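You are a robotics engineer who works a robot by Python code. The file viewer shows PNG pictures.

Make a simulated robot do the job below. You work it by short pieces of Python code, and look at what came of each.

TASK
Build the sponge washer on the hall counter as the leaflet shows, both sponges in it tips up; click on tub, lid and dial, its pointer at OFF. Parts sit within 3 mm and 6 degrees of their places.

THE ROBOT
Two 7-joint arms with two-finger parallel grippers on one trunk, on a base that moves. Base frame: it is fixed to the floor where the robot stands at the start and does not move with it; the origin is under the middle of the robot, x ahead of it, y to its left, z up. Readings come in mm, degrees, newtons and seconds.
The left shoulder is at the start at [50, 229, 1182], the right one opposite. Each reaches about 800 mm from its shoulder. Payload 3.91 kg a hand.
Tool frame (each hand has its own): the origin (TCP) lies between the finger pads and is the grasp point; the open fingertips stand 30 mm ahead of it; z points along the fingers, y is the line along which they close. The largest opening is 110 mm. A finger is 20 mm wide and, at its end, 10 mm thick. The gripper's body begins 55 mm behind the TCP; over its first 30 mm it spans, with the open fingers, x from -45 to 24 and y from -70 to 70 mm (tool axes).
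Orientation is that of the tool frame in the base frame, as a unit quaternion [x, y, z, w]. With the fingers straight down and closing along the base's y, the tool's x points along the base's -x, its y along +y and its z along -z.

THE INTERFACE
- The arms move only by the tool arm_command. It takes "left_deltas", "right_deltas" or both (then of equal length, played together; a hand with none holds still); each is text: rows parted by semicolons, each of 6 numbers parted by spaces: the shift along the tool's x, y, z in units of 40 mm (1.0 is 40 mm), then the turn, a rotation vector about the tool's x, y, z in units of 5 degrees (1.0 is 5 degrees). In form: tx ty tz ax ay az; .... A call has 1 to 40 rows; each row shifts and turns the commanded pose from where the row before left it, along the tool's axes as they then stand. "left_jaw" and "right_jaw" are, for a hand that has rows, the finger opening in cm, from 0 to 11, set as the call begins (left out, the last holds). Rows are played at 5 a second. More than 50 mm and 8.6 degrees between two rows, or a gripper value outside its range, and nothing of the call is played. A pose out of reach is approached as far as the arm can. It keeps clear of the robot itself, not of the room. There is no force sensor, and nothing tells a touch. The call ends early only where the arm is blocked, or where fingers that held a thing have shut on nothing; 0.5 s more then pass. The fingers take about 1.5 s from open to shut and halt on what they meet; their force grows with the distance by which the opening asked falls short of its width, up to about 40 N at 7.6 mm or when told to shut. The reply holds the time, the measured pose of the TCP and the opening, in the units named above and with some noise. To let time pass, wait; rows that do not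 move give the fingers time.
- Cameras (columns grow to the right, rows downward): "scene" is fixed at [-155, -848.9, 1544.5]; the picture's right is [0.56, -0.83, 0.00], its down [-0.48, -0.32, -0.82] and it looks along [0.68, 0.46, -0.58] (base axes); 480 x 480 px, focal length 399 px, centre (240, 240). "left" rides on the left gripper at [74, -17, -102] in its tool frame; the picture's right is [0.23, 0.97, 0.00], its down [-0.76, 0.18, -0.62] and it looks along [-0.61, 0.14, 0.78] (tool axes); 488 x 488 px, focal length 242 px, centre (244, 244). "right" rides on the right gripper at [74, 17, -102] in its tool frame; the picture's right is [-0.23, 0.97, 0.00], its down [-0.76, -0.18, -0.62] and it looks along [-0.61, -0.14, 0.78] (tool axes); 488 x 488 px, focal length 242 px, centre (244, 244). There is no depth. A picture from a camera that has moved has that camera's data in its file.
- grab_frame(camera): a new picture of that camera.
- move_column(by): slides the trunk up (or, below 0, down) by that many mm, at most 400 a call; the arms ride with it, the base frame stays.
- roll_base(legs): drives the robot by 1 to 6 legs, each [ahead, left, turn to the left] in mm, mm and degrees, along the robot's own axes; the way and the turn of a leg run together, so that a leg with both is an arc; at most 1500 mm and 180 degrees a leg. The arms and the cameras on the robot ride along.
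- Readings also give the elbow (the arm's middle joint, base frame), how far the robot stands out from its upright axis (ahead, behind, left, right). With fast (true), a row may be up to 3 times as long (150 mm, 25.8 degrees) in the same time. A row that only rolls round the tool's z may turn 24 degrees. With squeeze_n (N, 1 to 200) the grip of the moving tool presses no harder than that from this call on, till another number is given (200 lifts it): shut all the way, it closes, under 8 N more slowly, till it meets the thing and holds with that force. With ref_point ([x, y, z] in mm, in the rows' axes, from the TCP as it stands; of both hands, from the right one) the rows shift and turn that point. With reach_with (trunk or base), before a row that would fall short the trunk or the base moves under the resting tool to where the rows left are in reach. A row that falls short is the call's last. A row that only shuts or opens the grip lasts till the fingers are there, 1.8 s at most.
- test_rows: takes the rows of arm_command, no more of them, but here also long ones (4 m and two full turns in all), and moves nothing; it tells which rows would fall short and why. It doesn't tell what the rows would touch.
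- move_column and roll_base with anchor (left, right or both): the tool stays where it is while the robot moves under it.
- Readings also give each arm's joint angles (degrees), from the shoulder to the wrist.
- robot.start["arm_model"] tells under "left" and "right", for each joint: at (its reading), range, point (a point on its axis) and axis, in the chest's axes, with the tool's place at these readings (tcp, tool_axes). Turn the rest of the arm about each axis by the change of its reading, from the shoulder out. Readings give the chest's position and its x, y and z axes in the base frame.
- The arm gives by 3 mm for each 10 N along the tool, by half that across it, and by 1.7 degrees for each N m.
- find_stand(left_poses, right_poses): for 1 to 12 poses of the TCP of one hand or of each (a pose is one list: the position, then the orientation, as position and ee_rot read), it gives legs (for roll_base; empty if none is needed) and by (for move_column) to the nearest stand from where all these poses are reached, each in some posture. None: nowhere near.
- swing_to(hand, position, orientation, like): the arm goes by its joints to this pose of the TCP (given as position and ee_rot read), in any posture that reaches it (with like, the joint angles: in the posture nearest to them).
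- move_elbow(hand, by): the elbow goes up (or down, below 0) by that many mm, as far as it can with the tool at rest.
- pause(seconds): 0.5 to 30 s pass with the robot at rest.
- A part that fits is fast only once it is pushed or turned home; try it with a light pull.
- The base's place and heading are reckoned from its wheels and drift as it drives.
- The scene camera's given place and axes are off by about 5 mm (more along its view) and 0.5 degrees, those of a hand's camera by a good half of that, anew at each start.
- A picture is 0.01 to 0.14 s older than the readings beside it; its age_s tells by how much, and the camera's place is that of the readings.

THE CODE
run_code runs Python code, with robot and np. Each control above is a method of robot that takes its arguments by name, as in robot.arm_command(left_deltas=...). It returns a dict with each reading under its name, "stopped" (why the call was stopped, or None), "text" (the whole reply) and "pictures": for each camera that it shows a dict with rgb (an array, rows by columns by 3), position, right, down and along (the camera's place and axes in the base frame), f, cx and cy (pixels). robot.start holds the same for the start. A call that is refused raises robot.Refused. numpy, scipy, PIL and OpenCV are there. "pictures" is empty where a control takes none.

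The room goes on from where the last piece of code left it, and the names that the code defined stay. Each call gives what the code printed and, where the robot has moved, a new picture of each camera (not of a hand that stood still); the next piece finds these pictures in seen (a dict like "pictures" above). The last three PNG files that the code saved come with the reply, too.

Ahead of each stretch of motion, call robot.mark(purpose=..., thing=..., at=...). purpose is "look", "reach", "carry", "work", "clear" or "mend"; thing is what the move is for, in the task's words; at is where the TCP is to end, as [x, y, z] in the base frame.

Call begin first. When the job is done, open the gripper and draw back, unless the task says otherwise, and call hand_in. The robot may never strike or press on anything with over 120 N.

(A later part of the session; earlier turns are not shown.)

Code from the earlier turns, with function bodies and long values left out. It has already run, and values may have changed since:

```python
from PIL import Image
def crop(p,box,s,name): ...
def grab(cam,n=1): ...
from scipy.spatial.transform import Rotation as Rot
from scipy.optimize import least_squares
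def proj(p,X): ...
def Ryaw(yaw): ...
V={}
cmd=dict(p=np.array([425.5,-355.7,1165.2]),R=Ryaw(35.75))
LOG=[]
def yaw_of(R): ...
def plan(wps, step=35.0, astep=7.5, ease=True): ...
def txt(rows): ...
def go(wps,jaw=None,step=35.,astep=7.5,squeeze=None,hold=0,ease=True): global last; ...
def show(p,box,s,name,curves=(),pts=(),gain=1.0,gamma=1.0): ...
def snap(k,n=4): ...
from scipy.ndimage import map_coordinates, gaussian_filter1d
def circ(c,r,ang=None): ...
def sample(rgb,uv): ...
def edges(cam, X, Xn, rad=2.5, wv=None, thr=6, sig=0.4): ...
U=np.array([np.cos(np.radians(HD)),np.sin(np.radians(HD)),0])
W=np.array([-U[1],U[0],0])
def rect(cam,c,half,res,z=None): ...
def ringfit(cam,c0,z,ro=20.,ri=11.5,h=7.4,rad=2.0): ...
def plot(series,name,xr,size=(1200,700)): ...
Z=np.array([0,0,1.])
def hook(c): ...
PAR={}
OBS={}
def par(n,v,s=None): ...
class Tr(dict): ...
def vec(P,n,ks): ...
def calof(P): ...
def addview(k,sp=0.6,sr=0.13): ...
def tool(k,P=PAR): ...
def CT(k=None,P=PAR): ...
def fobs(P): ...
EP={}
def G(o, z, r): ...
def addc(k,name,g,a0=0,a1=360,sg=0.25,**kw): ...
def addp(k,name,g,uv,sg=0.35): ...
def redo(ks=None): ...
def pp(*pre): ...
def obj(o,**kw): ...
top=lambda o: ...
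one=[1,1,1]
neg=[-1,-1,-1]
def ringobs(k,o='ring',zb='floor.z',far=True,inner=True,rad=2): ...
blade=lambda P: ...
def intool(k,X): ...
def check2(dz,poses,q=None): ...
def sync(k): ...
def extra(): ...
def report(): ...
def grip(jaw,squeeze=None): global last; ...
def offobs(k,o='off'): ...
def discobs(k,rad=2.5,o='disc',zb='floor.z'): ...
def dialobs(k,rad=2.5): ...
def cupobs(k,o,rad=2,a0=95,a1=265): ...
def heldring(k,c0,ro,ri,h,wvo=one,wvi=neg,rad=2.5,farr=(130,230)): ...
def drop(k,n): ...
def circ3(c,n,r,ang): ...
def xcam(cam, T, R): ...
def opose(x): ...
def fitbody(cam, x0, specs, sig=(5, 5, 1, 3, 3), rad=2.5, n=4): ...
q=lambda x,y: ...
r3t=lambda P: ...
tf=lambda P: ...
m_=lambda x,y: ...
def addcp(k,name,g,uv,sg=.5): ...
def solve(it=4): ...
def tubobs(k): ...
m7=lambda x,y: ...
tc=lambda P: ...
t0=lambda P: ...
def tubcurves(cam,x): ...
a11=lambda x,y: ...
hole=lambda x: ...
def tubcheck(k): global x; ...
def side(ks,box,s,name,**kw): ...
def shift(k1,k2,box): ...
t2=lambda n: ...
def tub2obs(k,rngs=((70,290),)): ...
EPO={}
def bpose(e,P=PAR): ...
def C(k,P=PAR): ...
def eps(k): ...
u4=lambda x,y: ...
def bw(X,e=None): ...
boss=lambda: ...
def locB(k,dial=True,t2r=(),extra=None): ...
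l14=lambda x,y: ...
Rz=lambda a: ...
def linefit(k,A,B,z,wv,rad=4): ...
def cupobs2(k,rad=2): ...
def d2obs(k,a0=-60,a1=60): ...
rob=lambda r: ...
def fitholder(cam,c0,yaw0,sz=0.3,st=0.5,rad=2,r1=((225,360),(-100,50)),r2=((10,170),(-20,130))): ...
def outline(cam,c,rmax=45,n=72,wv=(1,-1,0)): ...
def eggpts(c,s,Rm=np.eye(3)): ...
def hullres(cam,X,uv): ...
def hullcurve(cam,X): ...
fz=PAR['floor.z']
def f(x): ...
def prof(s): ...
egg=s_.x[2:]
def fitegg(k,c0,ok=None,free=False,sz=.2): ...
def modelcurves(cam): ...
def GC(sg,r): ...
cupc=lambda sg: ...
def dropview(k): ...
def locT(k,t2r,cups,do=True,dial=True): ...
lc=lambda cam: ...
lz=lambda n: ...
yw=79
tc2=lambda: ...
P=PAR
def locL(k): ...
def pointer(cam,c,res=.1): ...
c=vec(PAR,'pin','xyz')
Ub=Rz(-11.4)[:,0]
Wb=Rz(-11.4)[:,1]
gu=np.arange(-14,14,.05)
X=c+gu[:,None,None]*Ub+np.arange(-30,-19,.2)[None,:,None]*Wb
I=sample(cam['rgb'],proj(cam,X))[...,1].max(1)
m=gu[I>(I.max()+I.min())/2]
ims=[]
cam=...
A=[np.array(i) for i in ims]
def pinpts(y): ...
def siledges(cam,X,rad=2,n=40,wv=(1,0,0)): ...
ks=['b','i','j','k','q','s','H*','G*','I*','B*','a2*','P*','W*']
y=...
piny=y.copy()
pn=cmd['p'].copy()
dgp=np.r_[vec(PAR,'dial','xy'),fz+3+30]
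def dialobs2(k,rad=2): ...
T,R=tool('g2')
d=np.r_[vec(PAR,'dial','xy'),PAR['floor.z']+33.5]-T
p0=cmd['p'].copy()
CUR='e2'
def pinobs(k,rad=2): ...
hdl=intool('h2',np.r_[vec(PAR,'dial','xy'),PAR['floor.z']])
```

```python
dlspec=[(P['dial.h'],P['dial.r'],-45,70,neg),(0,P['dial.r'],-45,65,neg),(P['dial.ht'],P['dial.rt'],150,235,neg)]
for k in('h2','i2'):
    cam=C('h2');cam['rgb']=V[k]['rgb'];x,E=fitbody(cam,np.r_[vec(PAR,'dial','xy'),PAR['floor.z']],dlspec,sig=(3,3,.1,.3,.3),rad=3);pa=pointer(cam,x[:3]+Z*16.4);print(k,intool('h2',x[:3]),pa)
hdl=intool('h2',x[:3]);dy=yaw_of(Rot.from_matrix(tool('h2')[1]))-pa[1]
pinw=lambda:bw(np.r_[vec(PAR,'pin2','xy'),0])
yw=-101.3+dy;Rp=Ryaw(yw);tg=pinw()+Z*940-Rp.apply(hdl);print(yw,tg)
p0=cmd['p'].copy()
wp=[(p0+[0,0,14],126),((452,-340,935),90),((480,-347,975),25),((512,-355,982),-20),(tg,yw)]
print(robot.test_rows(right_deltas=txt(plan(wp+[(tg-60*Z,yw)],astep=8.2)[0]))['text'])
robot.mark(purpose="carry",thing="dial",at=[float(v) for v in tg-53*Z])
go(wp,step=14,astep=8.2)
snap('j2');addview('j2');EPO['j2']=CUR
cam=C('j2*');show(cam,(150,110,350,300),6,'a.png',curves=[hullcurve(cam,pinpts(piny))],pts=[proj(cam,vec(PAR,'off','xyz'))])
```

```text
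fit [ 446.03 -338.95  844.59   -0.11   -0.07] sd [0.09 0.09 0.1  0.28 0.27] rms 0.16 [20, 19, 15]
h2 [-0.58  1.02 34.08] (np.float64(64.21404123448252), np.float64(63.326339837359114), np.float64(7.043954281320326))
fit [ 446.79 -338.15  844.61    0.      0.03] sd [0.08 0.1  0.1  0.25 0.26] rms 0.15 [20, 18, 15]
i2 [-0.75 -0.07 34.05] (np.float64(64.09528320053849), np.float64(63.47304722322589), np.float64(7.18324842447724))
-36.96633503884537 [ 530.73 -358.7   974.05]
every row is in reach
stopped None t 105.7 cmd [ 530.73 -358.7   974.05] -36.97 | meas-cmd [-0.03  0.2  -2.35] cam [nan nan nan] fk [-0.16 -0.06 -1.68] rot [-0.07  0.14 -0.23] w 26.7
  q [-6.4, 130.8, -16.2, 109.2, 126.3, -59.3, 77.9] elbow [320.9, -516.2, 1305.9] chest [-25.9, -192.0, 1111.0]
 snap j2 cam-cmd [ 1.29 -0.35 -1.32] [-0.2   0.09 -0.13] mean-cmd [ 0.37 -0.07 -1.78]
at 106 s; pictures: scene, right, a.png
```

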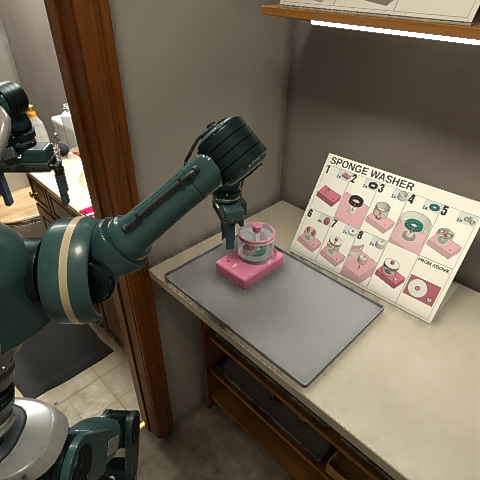

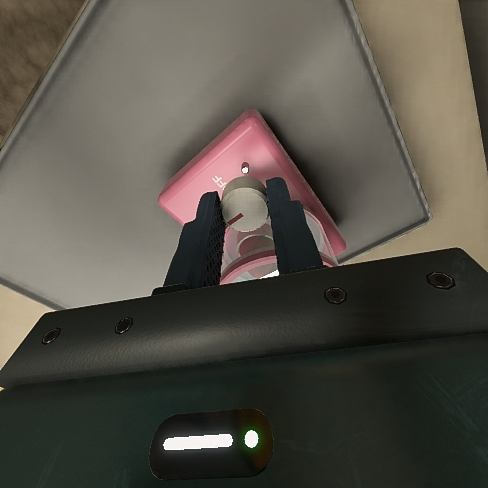

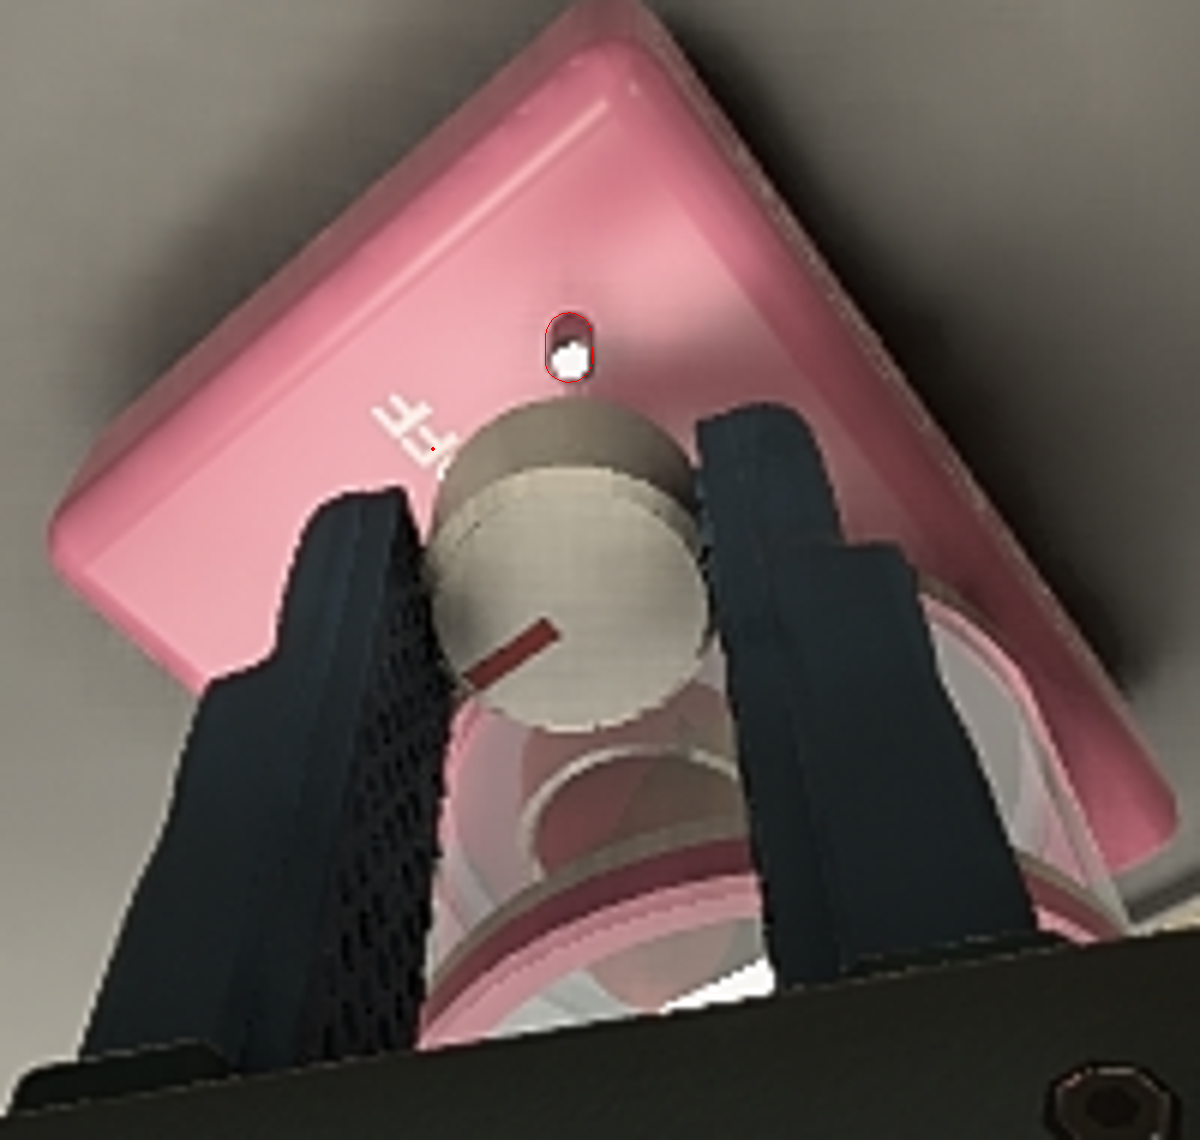

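```python
def addl(k,name,g,ts,sg=.3,**kw):
    p,d=g(PAR);X=p+np.outer(ts,d);uv=edges(C(k),X,X+d*.1,**kw);EP[(k,name)]=uv
    if len(uv)<3: OBS.pop((k,name),None);return
    s2=sg*max(1,np.sqrt(len(uv)/8))
    def f(P):
        p,d=g(P);A,B=proj(C(k,P),[p+ts[0]*d,p+ts[-1]*d]);t=(B-A)/np.linalg.norm(B-A);e=uv-A;return (t[0]*e[:,1]-t[1]*e[:,0])/s2
    OBS[(k,name)]=f
obj('tray',t=(-11.5,1),uf=(456.3,3),ub=(775.5,3),vl=(-133.3,3),z=(852,1))
def GL(n):
    def g(P):
        Rm=Rz(P['tray.t']);c=np.array([600,-400,0.]);cu,cv=c@U,c@W
        if n=='vl': return c+Rm[:,1]*(P['tray.vl']-cv)+Z*P['tray.z'],Rm[:,0]
        return c+Rm[:,0]*(P['tray.'+n]-cu)+Z*P['tray.z'],Rm[:,1]*(1 if n=='uf' else -1)
    return g
def trayobs(k,rad=3):
    wv=[-1,0,1]
    addl(k,'vl',GL('vl'),np.arange(-125,160,5),wv=wv,rad=rad,thr=2);addl(k,'uf',GL('uf'),np.arange(-160,-20,4),wv=wv,rad=rad,thr=2);addl(k,'ub',GL('ub'),np.arange(-125,-60,3),wv=wv,rad=rad,thr=2)
def pinobs2(k):
    X=lambda P:pinpts(np.r_[P['pin2.x'],P['pin2.y'],piny[2:]])
    uv=siledges(C(k),X(PAR),1.5);uv=uv[uv[:,1]<uv[:,1].min()+6];EP[(k,'pins')]=uv
    OBS[(k,'pins')]=lambda P:hullres(C(k,P),X(P),uv)/.4
pinobs2('j2*');addp('j2*','pint',lambda P:np.r_[P['pin2.x'],P['pin2.y'],piny[4]],(150+570/6,110+361/6),.3)
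for i in range(2): trayobs('j2',4-2*i);solve(2)
pp('tray','e2','vj2')
T,R=tool('j2');x,E=fitbody(C('j2'),T+R@hdl,[(P['dial.h'],P['dial.r'],-45,50,neg),(0,P['dial.r'],-45,50,one),(P['dial.ht'],P['dial.rt'],150,225,neg)],sig=(3,3,.1,.5,.5));print(T+R@hdl,pinw(),T-cmd['p'],pointer(C('j2'),x[:3]+Z*16.4))
show(C('j2'),(0,0,488,310),3,'a.png',pts=eps('j2')+E)
```

```text
tray t=-11.50(0.15) uf=456.18(0.60) ub=775.49(1.23) vl=-132.76(0.52) z=852.02(0.93)
e2 x=1.15(0.20) y=0.21(0.26) t=0.07(0.16)
vj2 x=-0.18(0.29) y=-0.25(0.29) z=0.09(0.55) a=-0.03(0.11) b=0.02(0.12) c=-0.00(0.13)
fit [ 531.57 -359.49  938.37   -0.04   -0.18] sd [0.13 0.13 0.17 0.38 0.43] rms 0.31 [16, 16, 13]
[ 531.41 -359.6   938.31] [ 531.31 -359.19    0.  ] [ 0.18 -0.32 -1.69] (np.float64(-102.14590302014167), np.float64(-101.66247862757608), np.float64(7.219939802146953))
at 106 s; pictures: a.png
```

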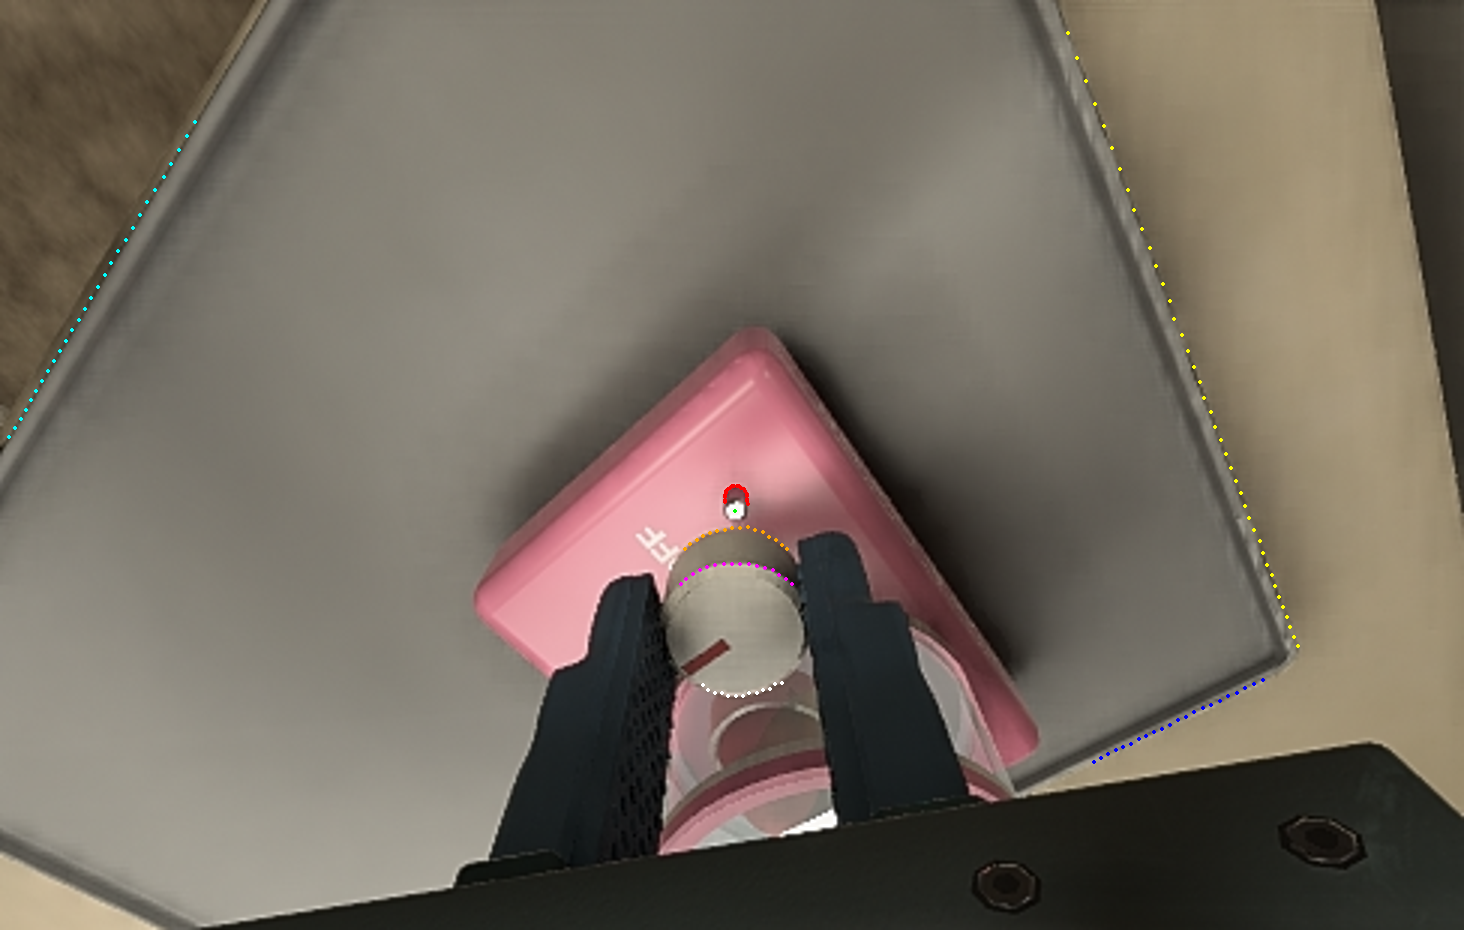

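```python
X=(T+R@hdl+x[:3])/2;hdl=intool('j2',X)
d=(pinw()-X)*[.6,.6,0];p0=cmd['p'].copy();yw+=0.3
go([(p0+d-8*Z,yw),(p0+d+(898.5-X[2])*Z,yw)],step=10)
def locD(k):
    snap(k);addview(k);EPO[k]=CUR
    for i in range(2):
        trayobs(k,4-2*i);drop(k,'ub');solve(2)
    T,R=tool(k);print('dial',T+R@hdl,'pin',pinw(),'tool-cmd',T-cmd['p'],R[:2,2]*57.3)
    show(C(k),(0,0,488,310),3,'a.png',pts=eps(k)+[proj(C(k+'*'),vec(PAR,'off','xyz'))]);return T,R
T,R=locD('k2')
ims=[rect(C(k),np.r_[vec(PAR,'pin2','xy'),887.1]-8*W-8*U,40,0.16) for k in('b','j2*','k2*')]
Image.fromarray(np.hstack(ims).astype(np.uint8)).save('b.png')
```

```text
stopped None t 107.1 cmd [ 530.62 -358.49  934.21] -36.67 | meas-cmd [-0.02  0.49 -0.81] cam [nan nan nan] fk [-0.17 -0.37 -2.48] rot [-0.07  0.14 -0.31] w 26.7
  q [-11.8, 128.3, -16.1, 110.0, 122.2, -53.9, 80.3] elbow [336.2, -513.3, 1292.1] chest [-25.8, -192.2, 1111.0]
 snap k2 cam-cmd [ 1.64  0.42 -1.04] [-0.09  0.02 -0.21] mean-cmd [ 0.48  0.18 -1.44]
dial [ 531.64 -359.07  898.63] pin [ 531.32 -359.17    0.  ] tool-cmd [ 0.44 -0.11 -1.56] [-0.08 -0.05]
at 107 s; pictures: scene, right, a.png, b.png
```

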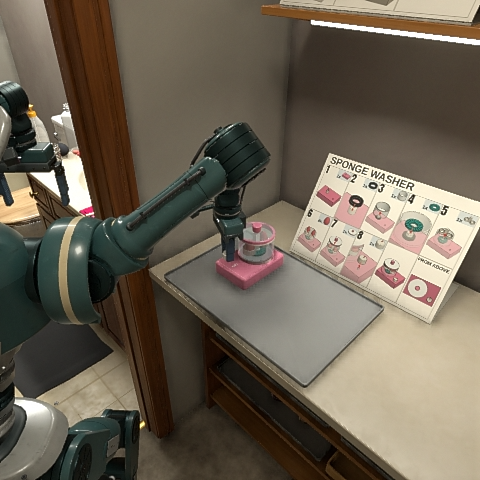

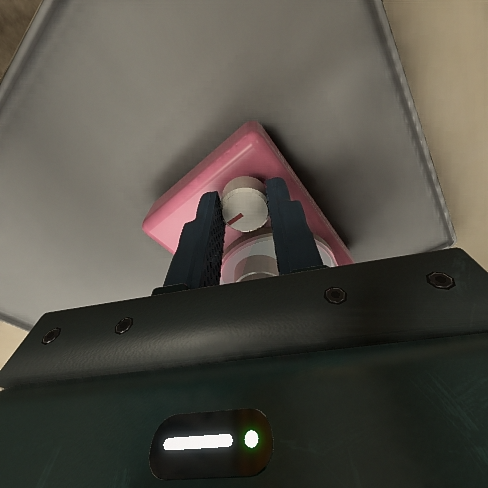

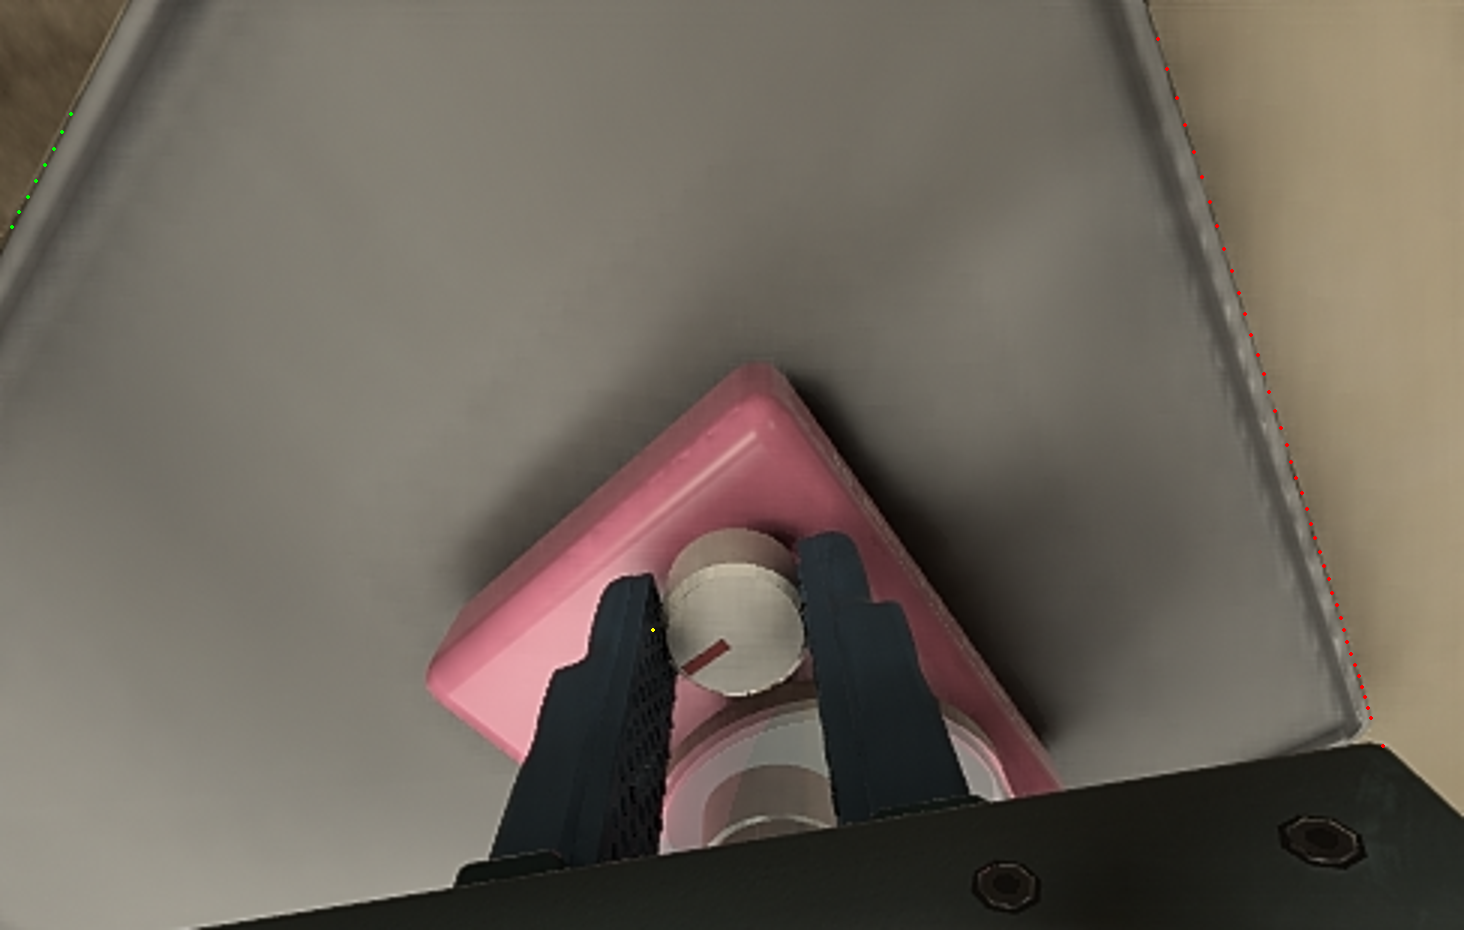

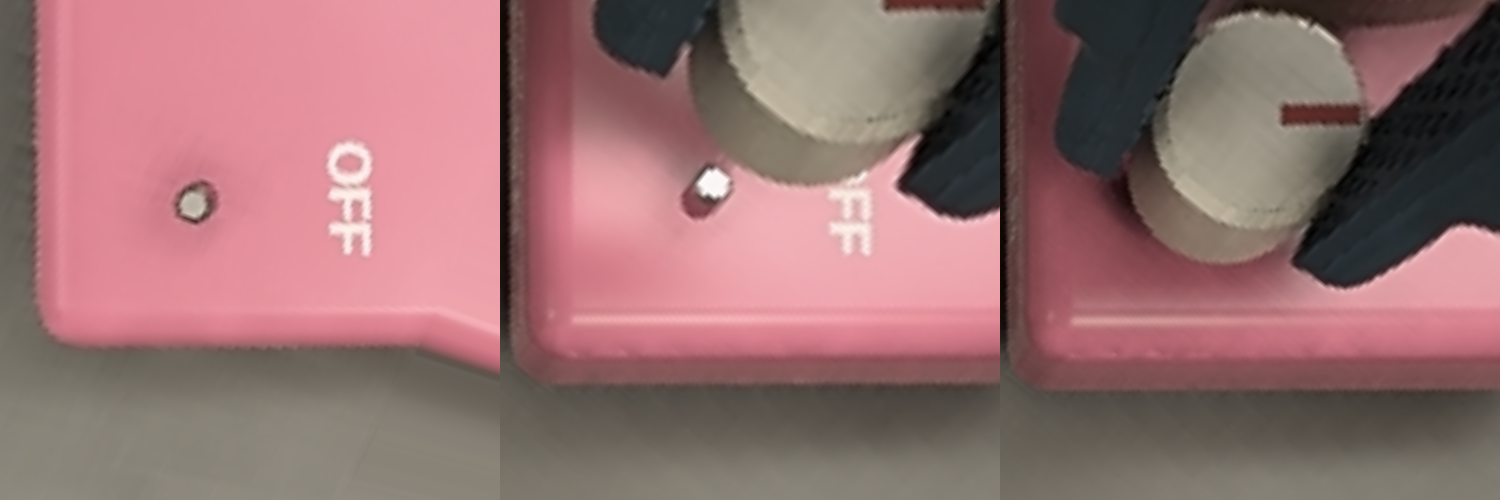

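```python
p0=cmd['p'].copy()+[-0.2,-0.05,0]
go([(p0-1.5*Z,yw),(p0-7*Z,yw)],step=3,ease=False)
L=LOG[-1];e=(L['m']+L['mk'])/2-L['cp']
if e[2]<0.3: go([(p0-13*Z,yw)],step=3,ease=False)
T,R=locD('l2');print(shift('k2','l2',(226,180,264,228)))
```

```text
stopped None t 107.9 cmd [ 530.42 -358.54  927.21] -36.67 | meas-cmd [2.38 0.14 0.09] cam [nan nan nan] fk [ 0.18 -0.3  -1.45] rot [ 0.04  0.11 -0.31] w 26.7
  q [-12.7, 127.9, -16.0, 110.0, 121.6, -53.1, 80.7] elbow [343.5, -515.4, 1288.7] chest [-25.8, -192.2, 1111.0]
stopped None t 108.6 cmd [ 530.42 -358.54  921.21] -36.67 | meas-cmd [ 0.18 -0.46  1.09] cam [nan nan nan] fk [ 0.3  -0.45 -0.29] rot [ 0.04  0.11 -0.31] w 26.7
  q [-13.5, 127.6, -15.9, 110.0, 121.0, -52.4, 81.0] elbow [344.9, -513.0, 1288.1] chest [-26.0, -192.2, 1111.1]
 snap l2 cam-cmd [-0.27 -0.2   0.85] [-0.13  0.08 -0.2 ] mean-cmd [ 0.07 -0.37  0.55]
dial [ 531.06 -359.5   887.69] pin [ 531.32 -359.16    0.  ] tool-cmd [ 0.05 -0.49  0.5 ] [-0.07 -0.04]
(array([-0.01,  0.02]), 0.968)
at 109 s; pictures: scene, right, a.png
```

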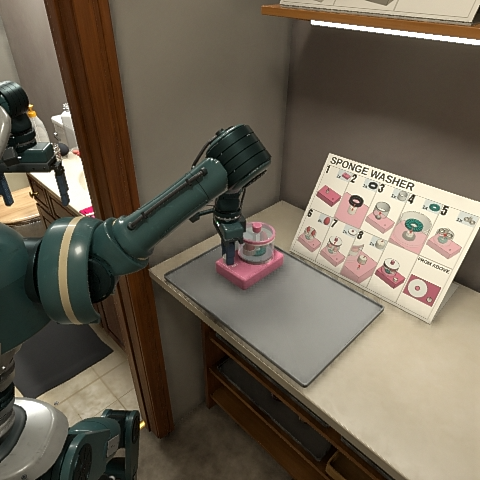

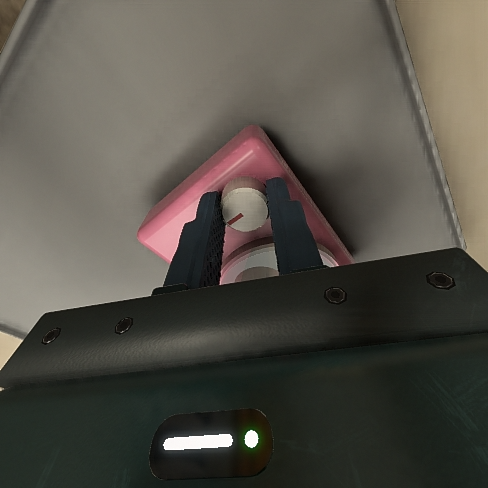

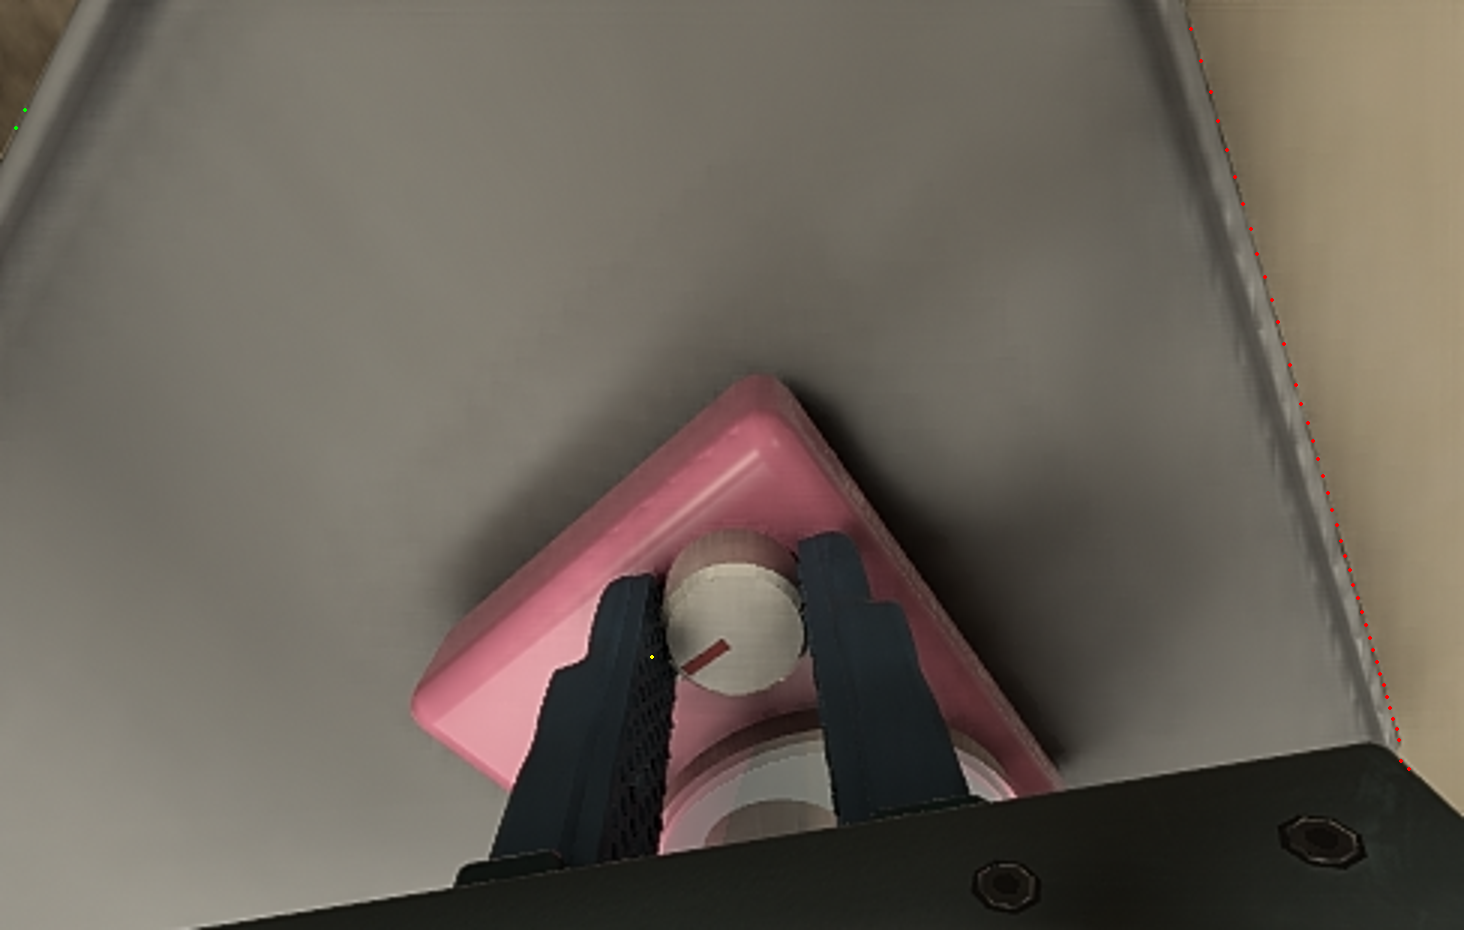

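```python
pd_=cmd['p'].copy()
robot.mark(purpose="work",thing="dial",at=[float(v) for v in pd_])
go([(pd_-7*Z,yw)],step=2.5,ease=False,hold=1)
T,R=locD('m2')
bx=dict(dial=(226,180,264,228),c1=(130,215,160,250),c2=(235,118,272,160),rim=(440,200,480,245))
for n,b_ in bx.items(): print(n,shift('k2','l2',b_),shift('l2','m2',b_))
zn=T[2]+1.4;print('neutral',zn)
pp_=cmd['p'].copy();pp_[2]=zn+2.0
go([(pp_,yw)],step=4,ease=False)
T,R=locD('n2')
for n,b_ in bx.items(): print(n,shift('m2','n2',b_))
```

```text
stopped None t 109.5 cmd [ 530.42 -358.54  914.21] -36.67 | meas-cmd [ 0.88 -0.26  6.19] cam [nan nan nan] fk [ 0.26 -0.95  6.  ] rot [-0.14 -0.07 -0.28] w 26.7
  q [-13.9, 127.3, -15.7, 109.8, 120.7, -52.3, 81.1] elbow [344.8, -514.9, 1285.0] chest [-27.1, -192.5, 1111.7]
 snap m2 cam-cmd [ 1.46 -1.54  5.87] [-0.1  -0.1  -0.21] mean-cmd [ 0.87 -0.92  6.02]
dial [ 531.99 -359.78  886.28] pin [ 531.32 -359.17    0.  ] tool-cmd [ 0.9  -0.76  6.09] [ 0.06 -0.06]
dial (array([-0.01,  0.02]), 0.968) (array([-0.05,  0.09]), 0.995)
c1 (array([-5.13,  9.26]), 0.994) (array([-0.54,  0.34]), 0.999)
c2 (array([1.93, 5.09]), 0.991) (array([ 0.12, -0.13]), 0.999)
rim (array([8.26, 4.32]), 0.893) (array([ 0.31, -1.14]), 0.977)
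neutral 921.7037101276834
stopped None t 110.4 cmd [ 530.42 -358.54  923.7 ] -36.67 | meas-cmd [ 0.88 -0.26 -2.9 ] cam [nan nan nan] fk [ 0.04  0.35 -3.49] rot [ 0.14  0.07 -0.31] w 26.7
  q [-13.2, 127.3, -16.0, 110.1, 120.9, -52.6, 81.1] elbow [344.2, -513.4, 1287.5] chest [-25.1, -191.4, 1111.2]
 snap n2 cam-cmd [ 0.8  -0.09 -1.48] [ 0.03  0.17 -0.19] mean-cmd [ 0.57 -0.   -2.62]
dial [ 531.45 -359.57  886.8 ] pin [ 531.33 -359.15    0.  ] tool-cmd [ 0.45 -0.59 -2.87] [-0.1  0. ]
dial (array([0.05, 0.02]), 0.996)
c1 (array([-0.1 , -0.01]), 0.999)
c2 (array([-0.24, -0.14]), 0.998)
rim (array([0.18, 0.05]), 0.993)
at 110 s; pictures: scene, a.png
```

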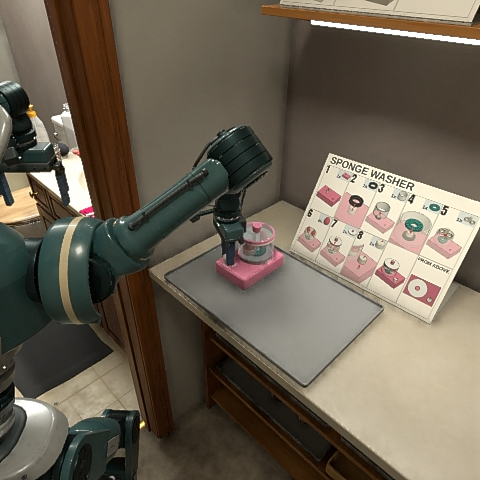

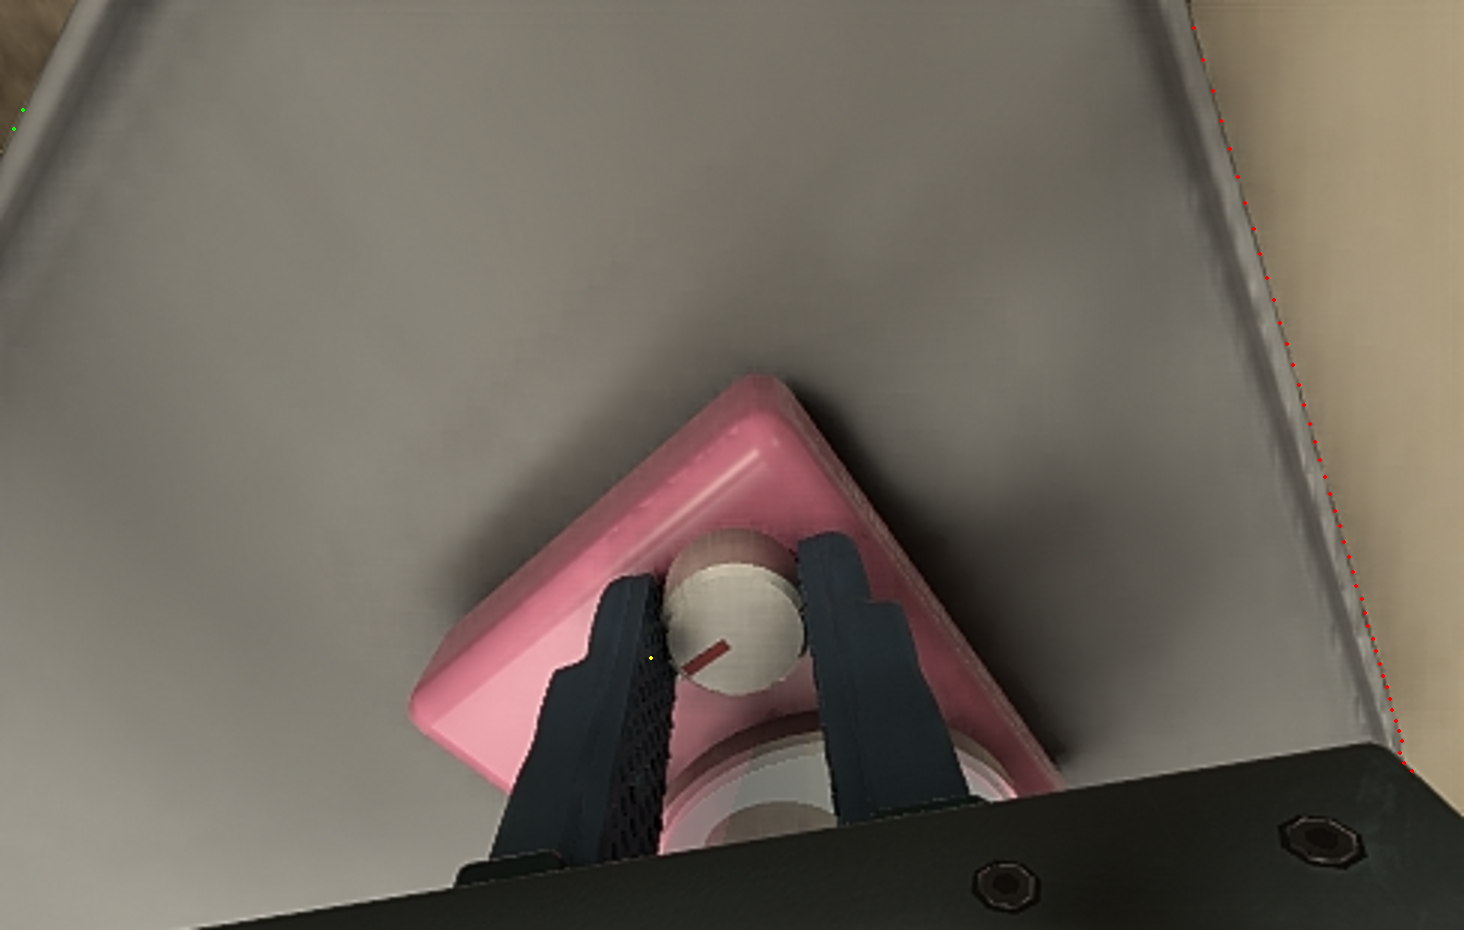

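```python
pn=cmd['p'].copy();pn[2]=921.3
robot.mark(purpose="clear",thing="dial",at=[505,-385,1085])
go([(pn,yw)],step=4,ease=False)
grip(42)
go([(pn+[-1,0,30],yw),(pn+[-8,-4,85],yw+5),((505,-385,1085),-15)],jaw=80,step=32)
snap('o2',6);addview('o2');obj('e3',x=(PAR['e2.x'],1.),y=(PAR['e2.y'],1.),t=(0,.4));CUR='e3';EPO['o2']=CUR
for i in range(2): offobs('o2*');trayobs('o2',4-2*i);solve(2)
pp('e3')
cam=C('o2')
x,E=fitbody(cam,pinw()+Z*887,[(P['dial.h'],P['dial.r'],0,360,[0,-1,-1])],sig=(3,3,1,1,1));print('pin',pinw(),'pointer',pointer(cam,x[:3]+Z*16.4))
xl,El=fitbody(cam,tc2()+Z*947,[(P['lid.h'],P['lid.ri'],-120,120,[1,-1,0]),(P['lid.zs'],P['lid.rs'],-50,50,[0,1,1])],sig=(3,3,1,2,2));print('tub',tc2())
show(cam,(170,120,330,280),7,'a.png',pts=E+El)
crop(grab('scene',6),(205,210,295,300),12,'b.png')
```

```text
stopped None t 110.9 cmd [ 530.42 -358.54  921.3 ] -36.67 | meas-cmd [ 0.38  0.04 -0.8 ] cam [nan nan nan] fk [ 0.87 -0.03 -0.54] rot [ 0.11 -0.04 -0.31] w 26.7
  q [-13.4, 127.3, -15.9, 110.1, 120.6, -52.3, 81.3] elbow [344.2, -513.4, 1287.5] chest [-25.4, -192.0, 1111.9]
stopped None t 111.4 cmd [ 530.42 -358.54  921.3 ] -36.67 | meas-cmd [ 0.88  0.14 -0.4 ] cam [nan nan nan] fk [ 0.55 -0.07 -0.54] rot [ 0.11 -0.04 -0.31] w 41.6
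  q [-13.4, 127.3, -15.9, 110.1, 120.7, -52.4, 81.2] elbow [344.2, -513.4, 1287.5] chest [-25.3, -192.0, 1111.9]
stopped None t 113.3 cmd [ 505. -385. 1085.] -15.0 | meas-cmd [-0.3 -0.1  0.6] cam [nan nan nan] fk [ 0.48 -0.31 -0.58] rot [ 0.01  0.11 -0.17] w 79.5
  q [14.3, 130.3, -15.5, 107.2, 128.1, -81.7, 54.4] elbow [262.9, -559.3, 1306.8] chest [-25.5, -192.3, 1111.0]
 snap o2 cam-cmd [-0.62  1.16 -0.37] [-0.07  0.02 -0.11] mean-cmd [-0.15  0.25 -0.12]
e3 x=0.93(0.40) y=0.14(0.55) t=0.03(0.36)
fit [ 532.66 -359.58  879.92   -0.34   -0.44] sd [0.9  0.31 2.21 1.12 1.23] rms 0.3 [59]
pin [ 531.11 -359.2     0.  ] pointer (np.float64(-100.26126367012661), np.float64(-102.40106013963259), np.float64(6.729675188136966))
fit [ 601.67 -401.95  946.27   -0.1    -0.36] sd [0.62 0.26 0.65 0.54 0.75] rms 0.14 [37, 17]
tub [ 601.22 -401.63    0.  ]
at 113 s; pictures: scene, right, a.png, b.png
```

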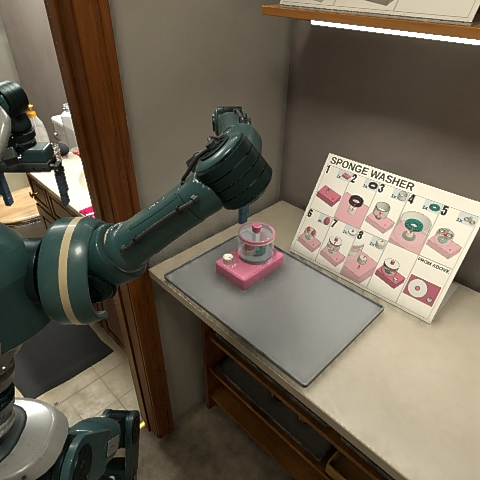

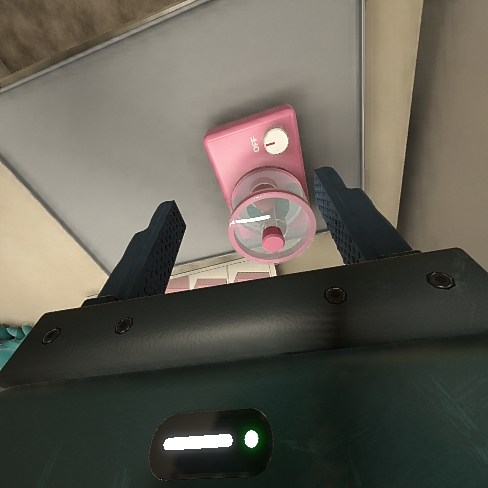

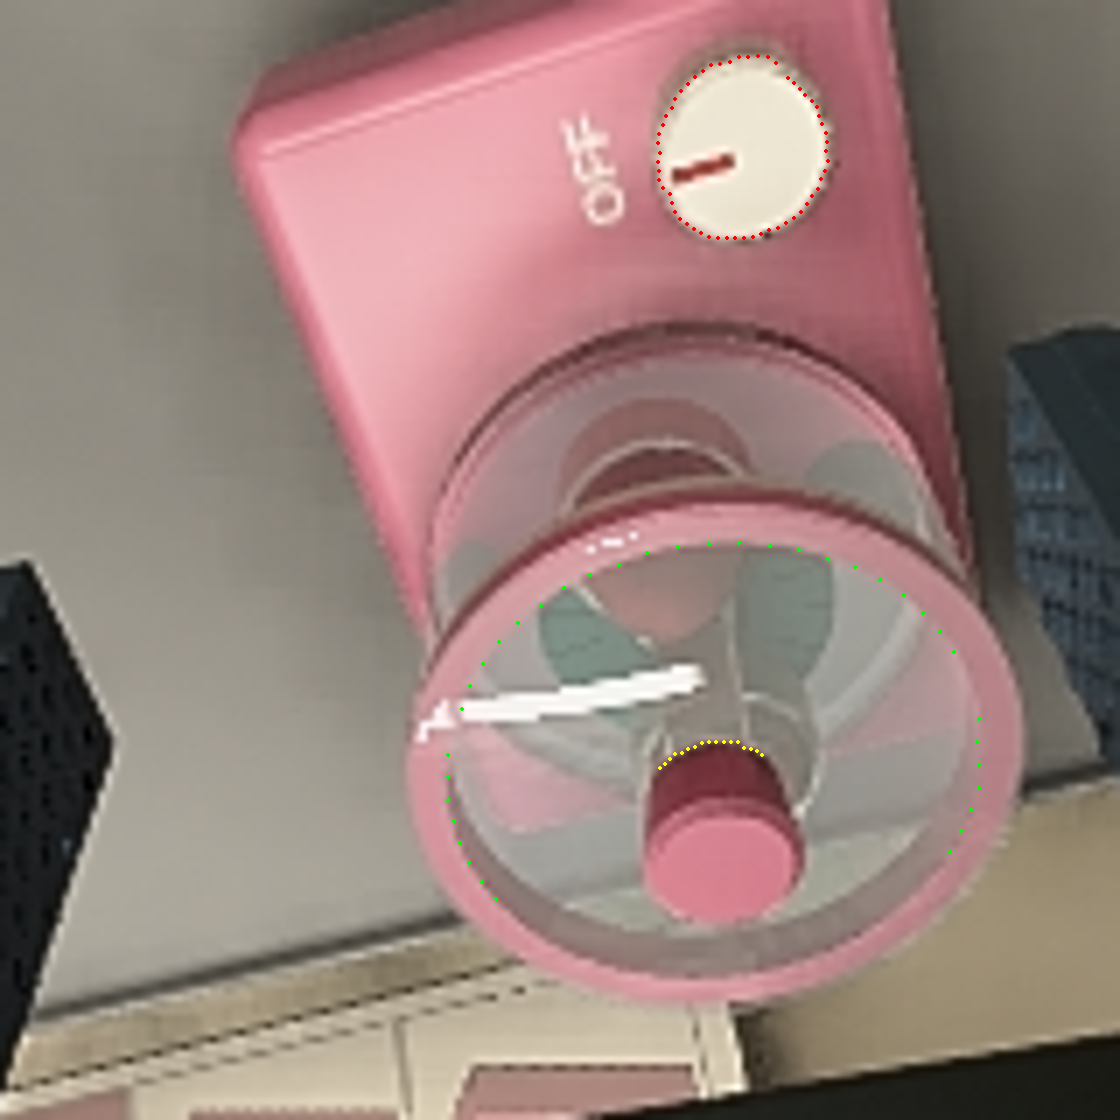

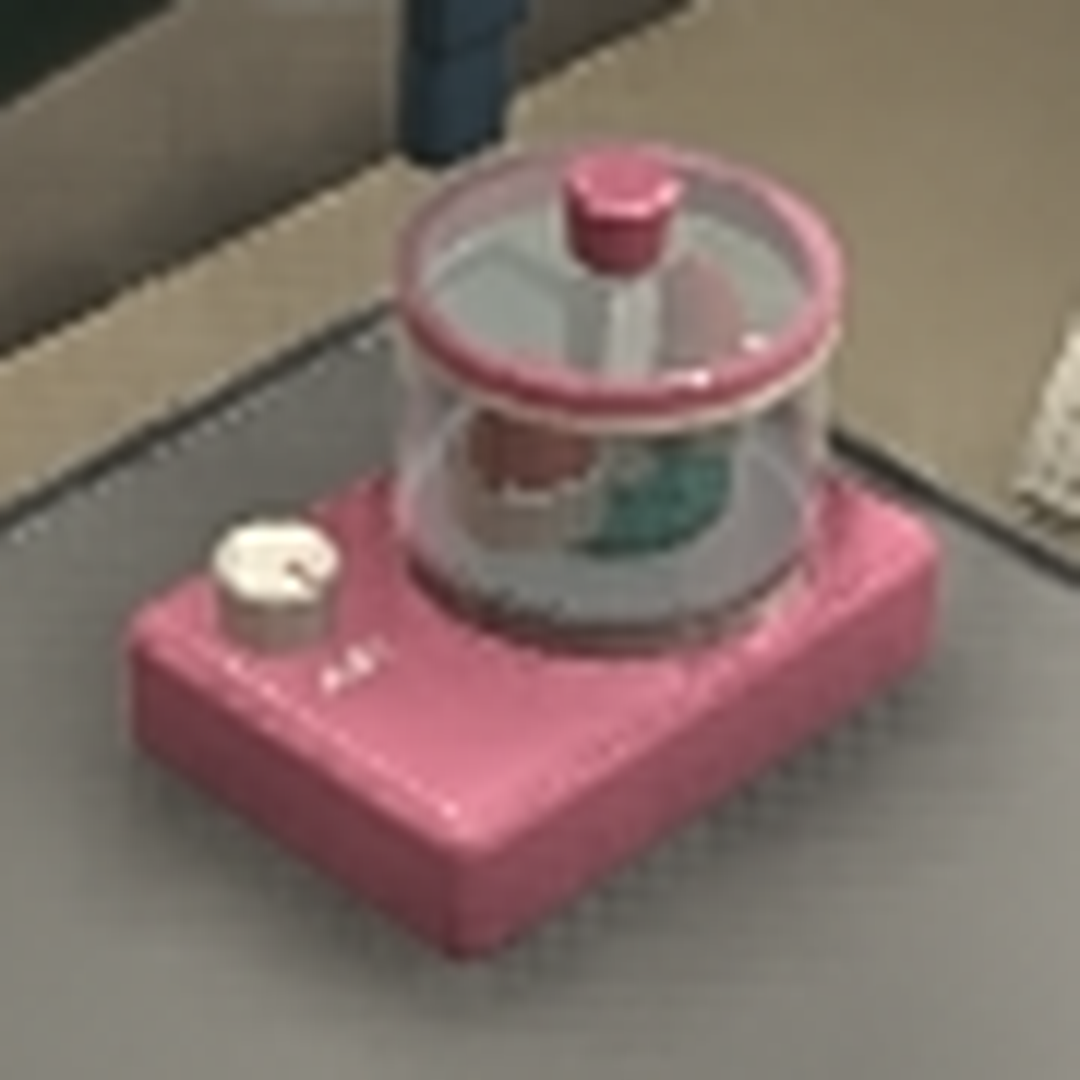

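```python
cam=C('f2');cs=[hullcurve(cam,eggpts(cupc(s)*[1,1,0]+Z*909.9,egg)) for s in(-1,1)]
rgb=np.clip((cam['rgb']-150)*3+140,0,255)
show(rgb,(185,120,310,195),10,'a.png',curves=cs)
cam=C('o2');x,E=fitbody(cam,pinw()+Z*887,[(P['dial.h'],P['dial.r']-.35,0,360,[0,-1,-1])],sig=(3,3,.3,1,1));print(pinw(),pointer(cam,pinw()+Z*903.4))
```

```text
fit [ 530.54 -359.42  886.98   -0.33   -0.64] sd [0.34 0.29 0.3  1.11 1.26] rms 0.3 [59]
[ 531.11 -359.2     0.  ] (np.float64(-105.21043943816355), np.float64(-102.42353914553634), np.float64(6.906891634290748))
at 113 s; pictures: a.png
```

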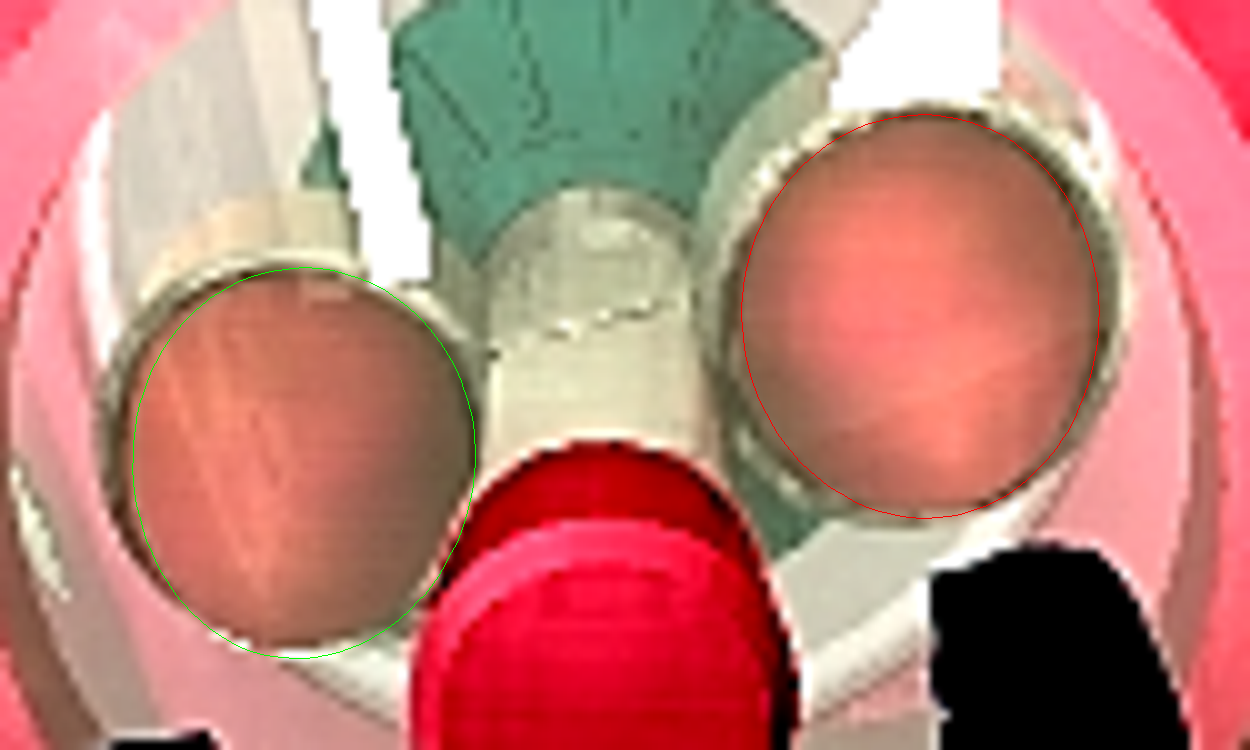

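Request:
hand_in()

```text
Handed in.
```

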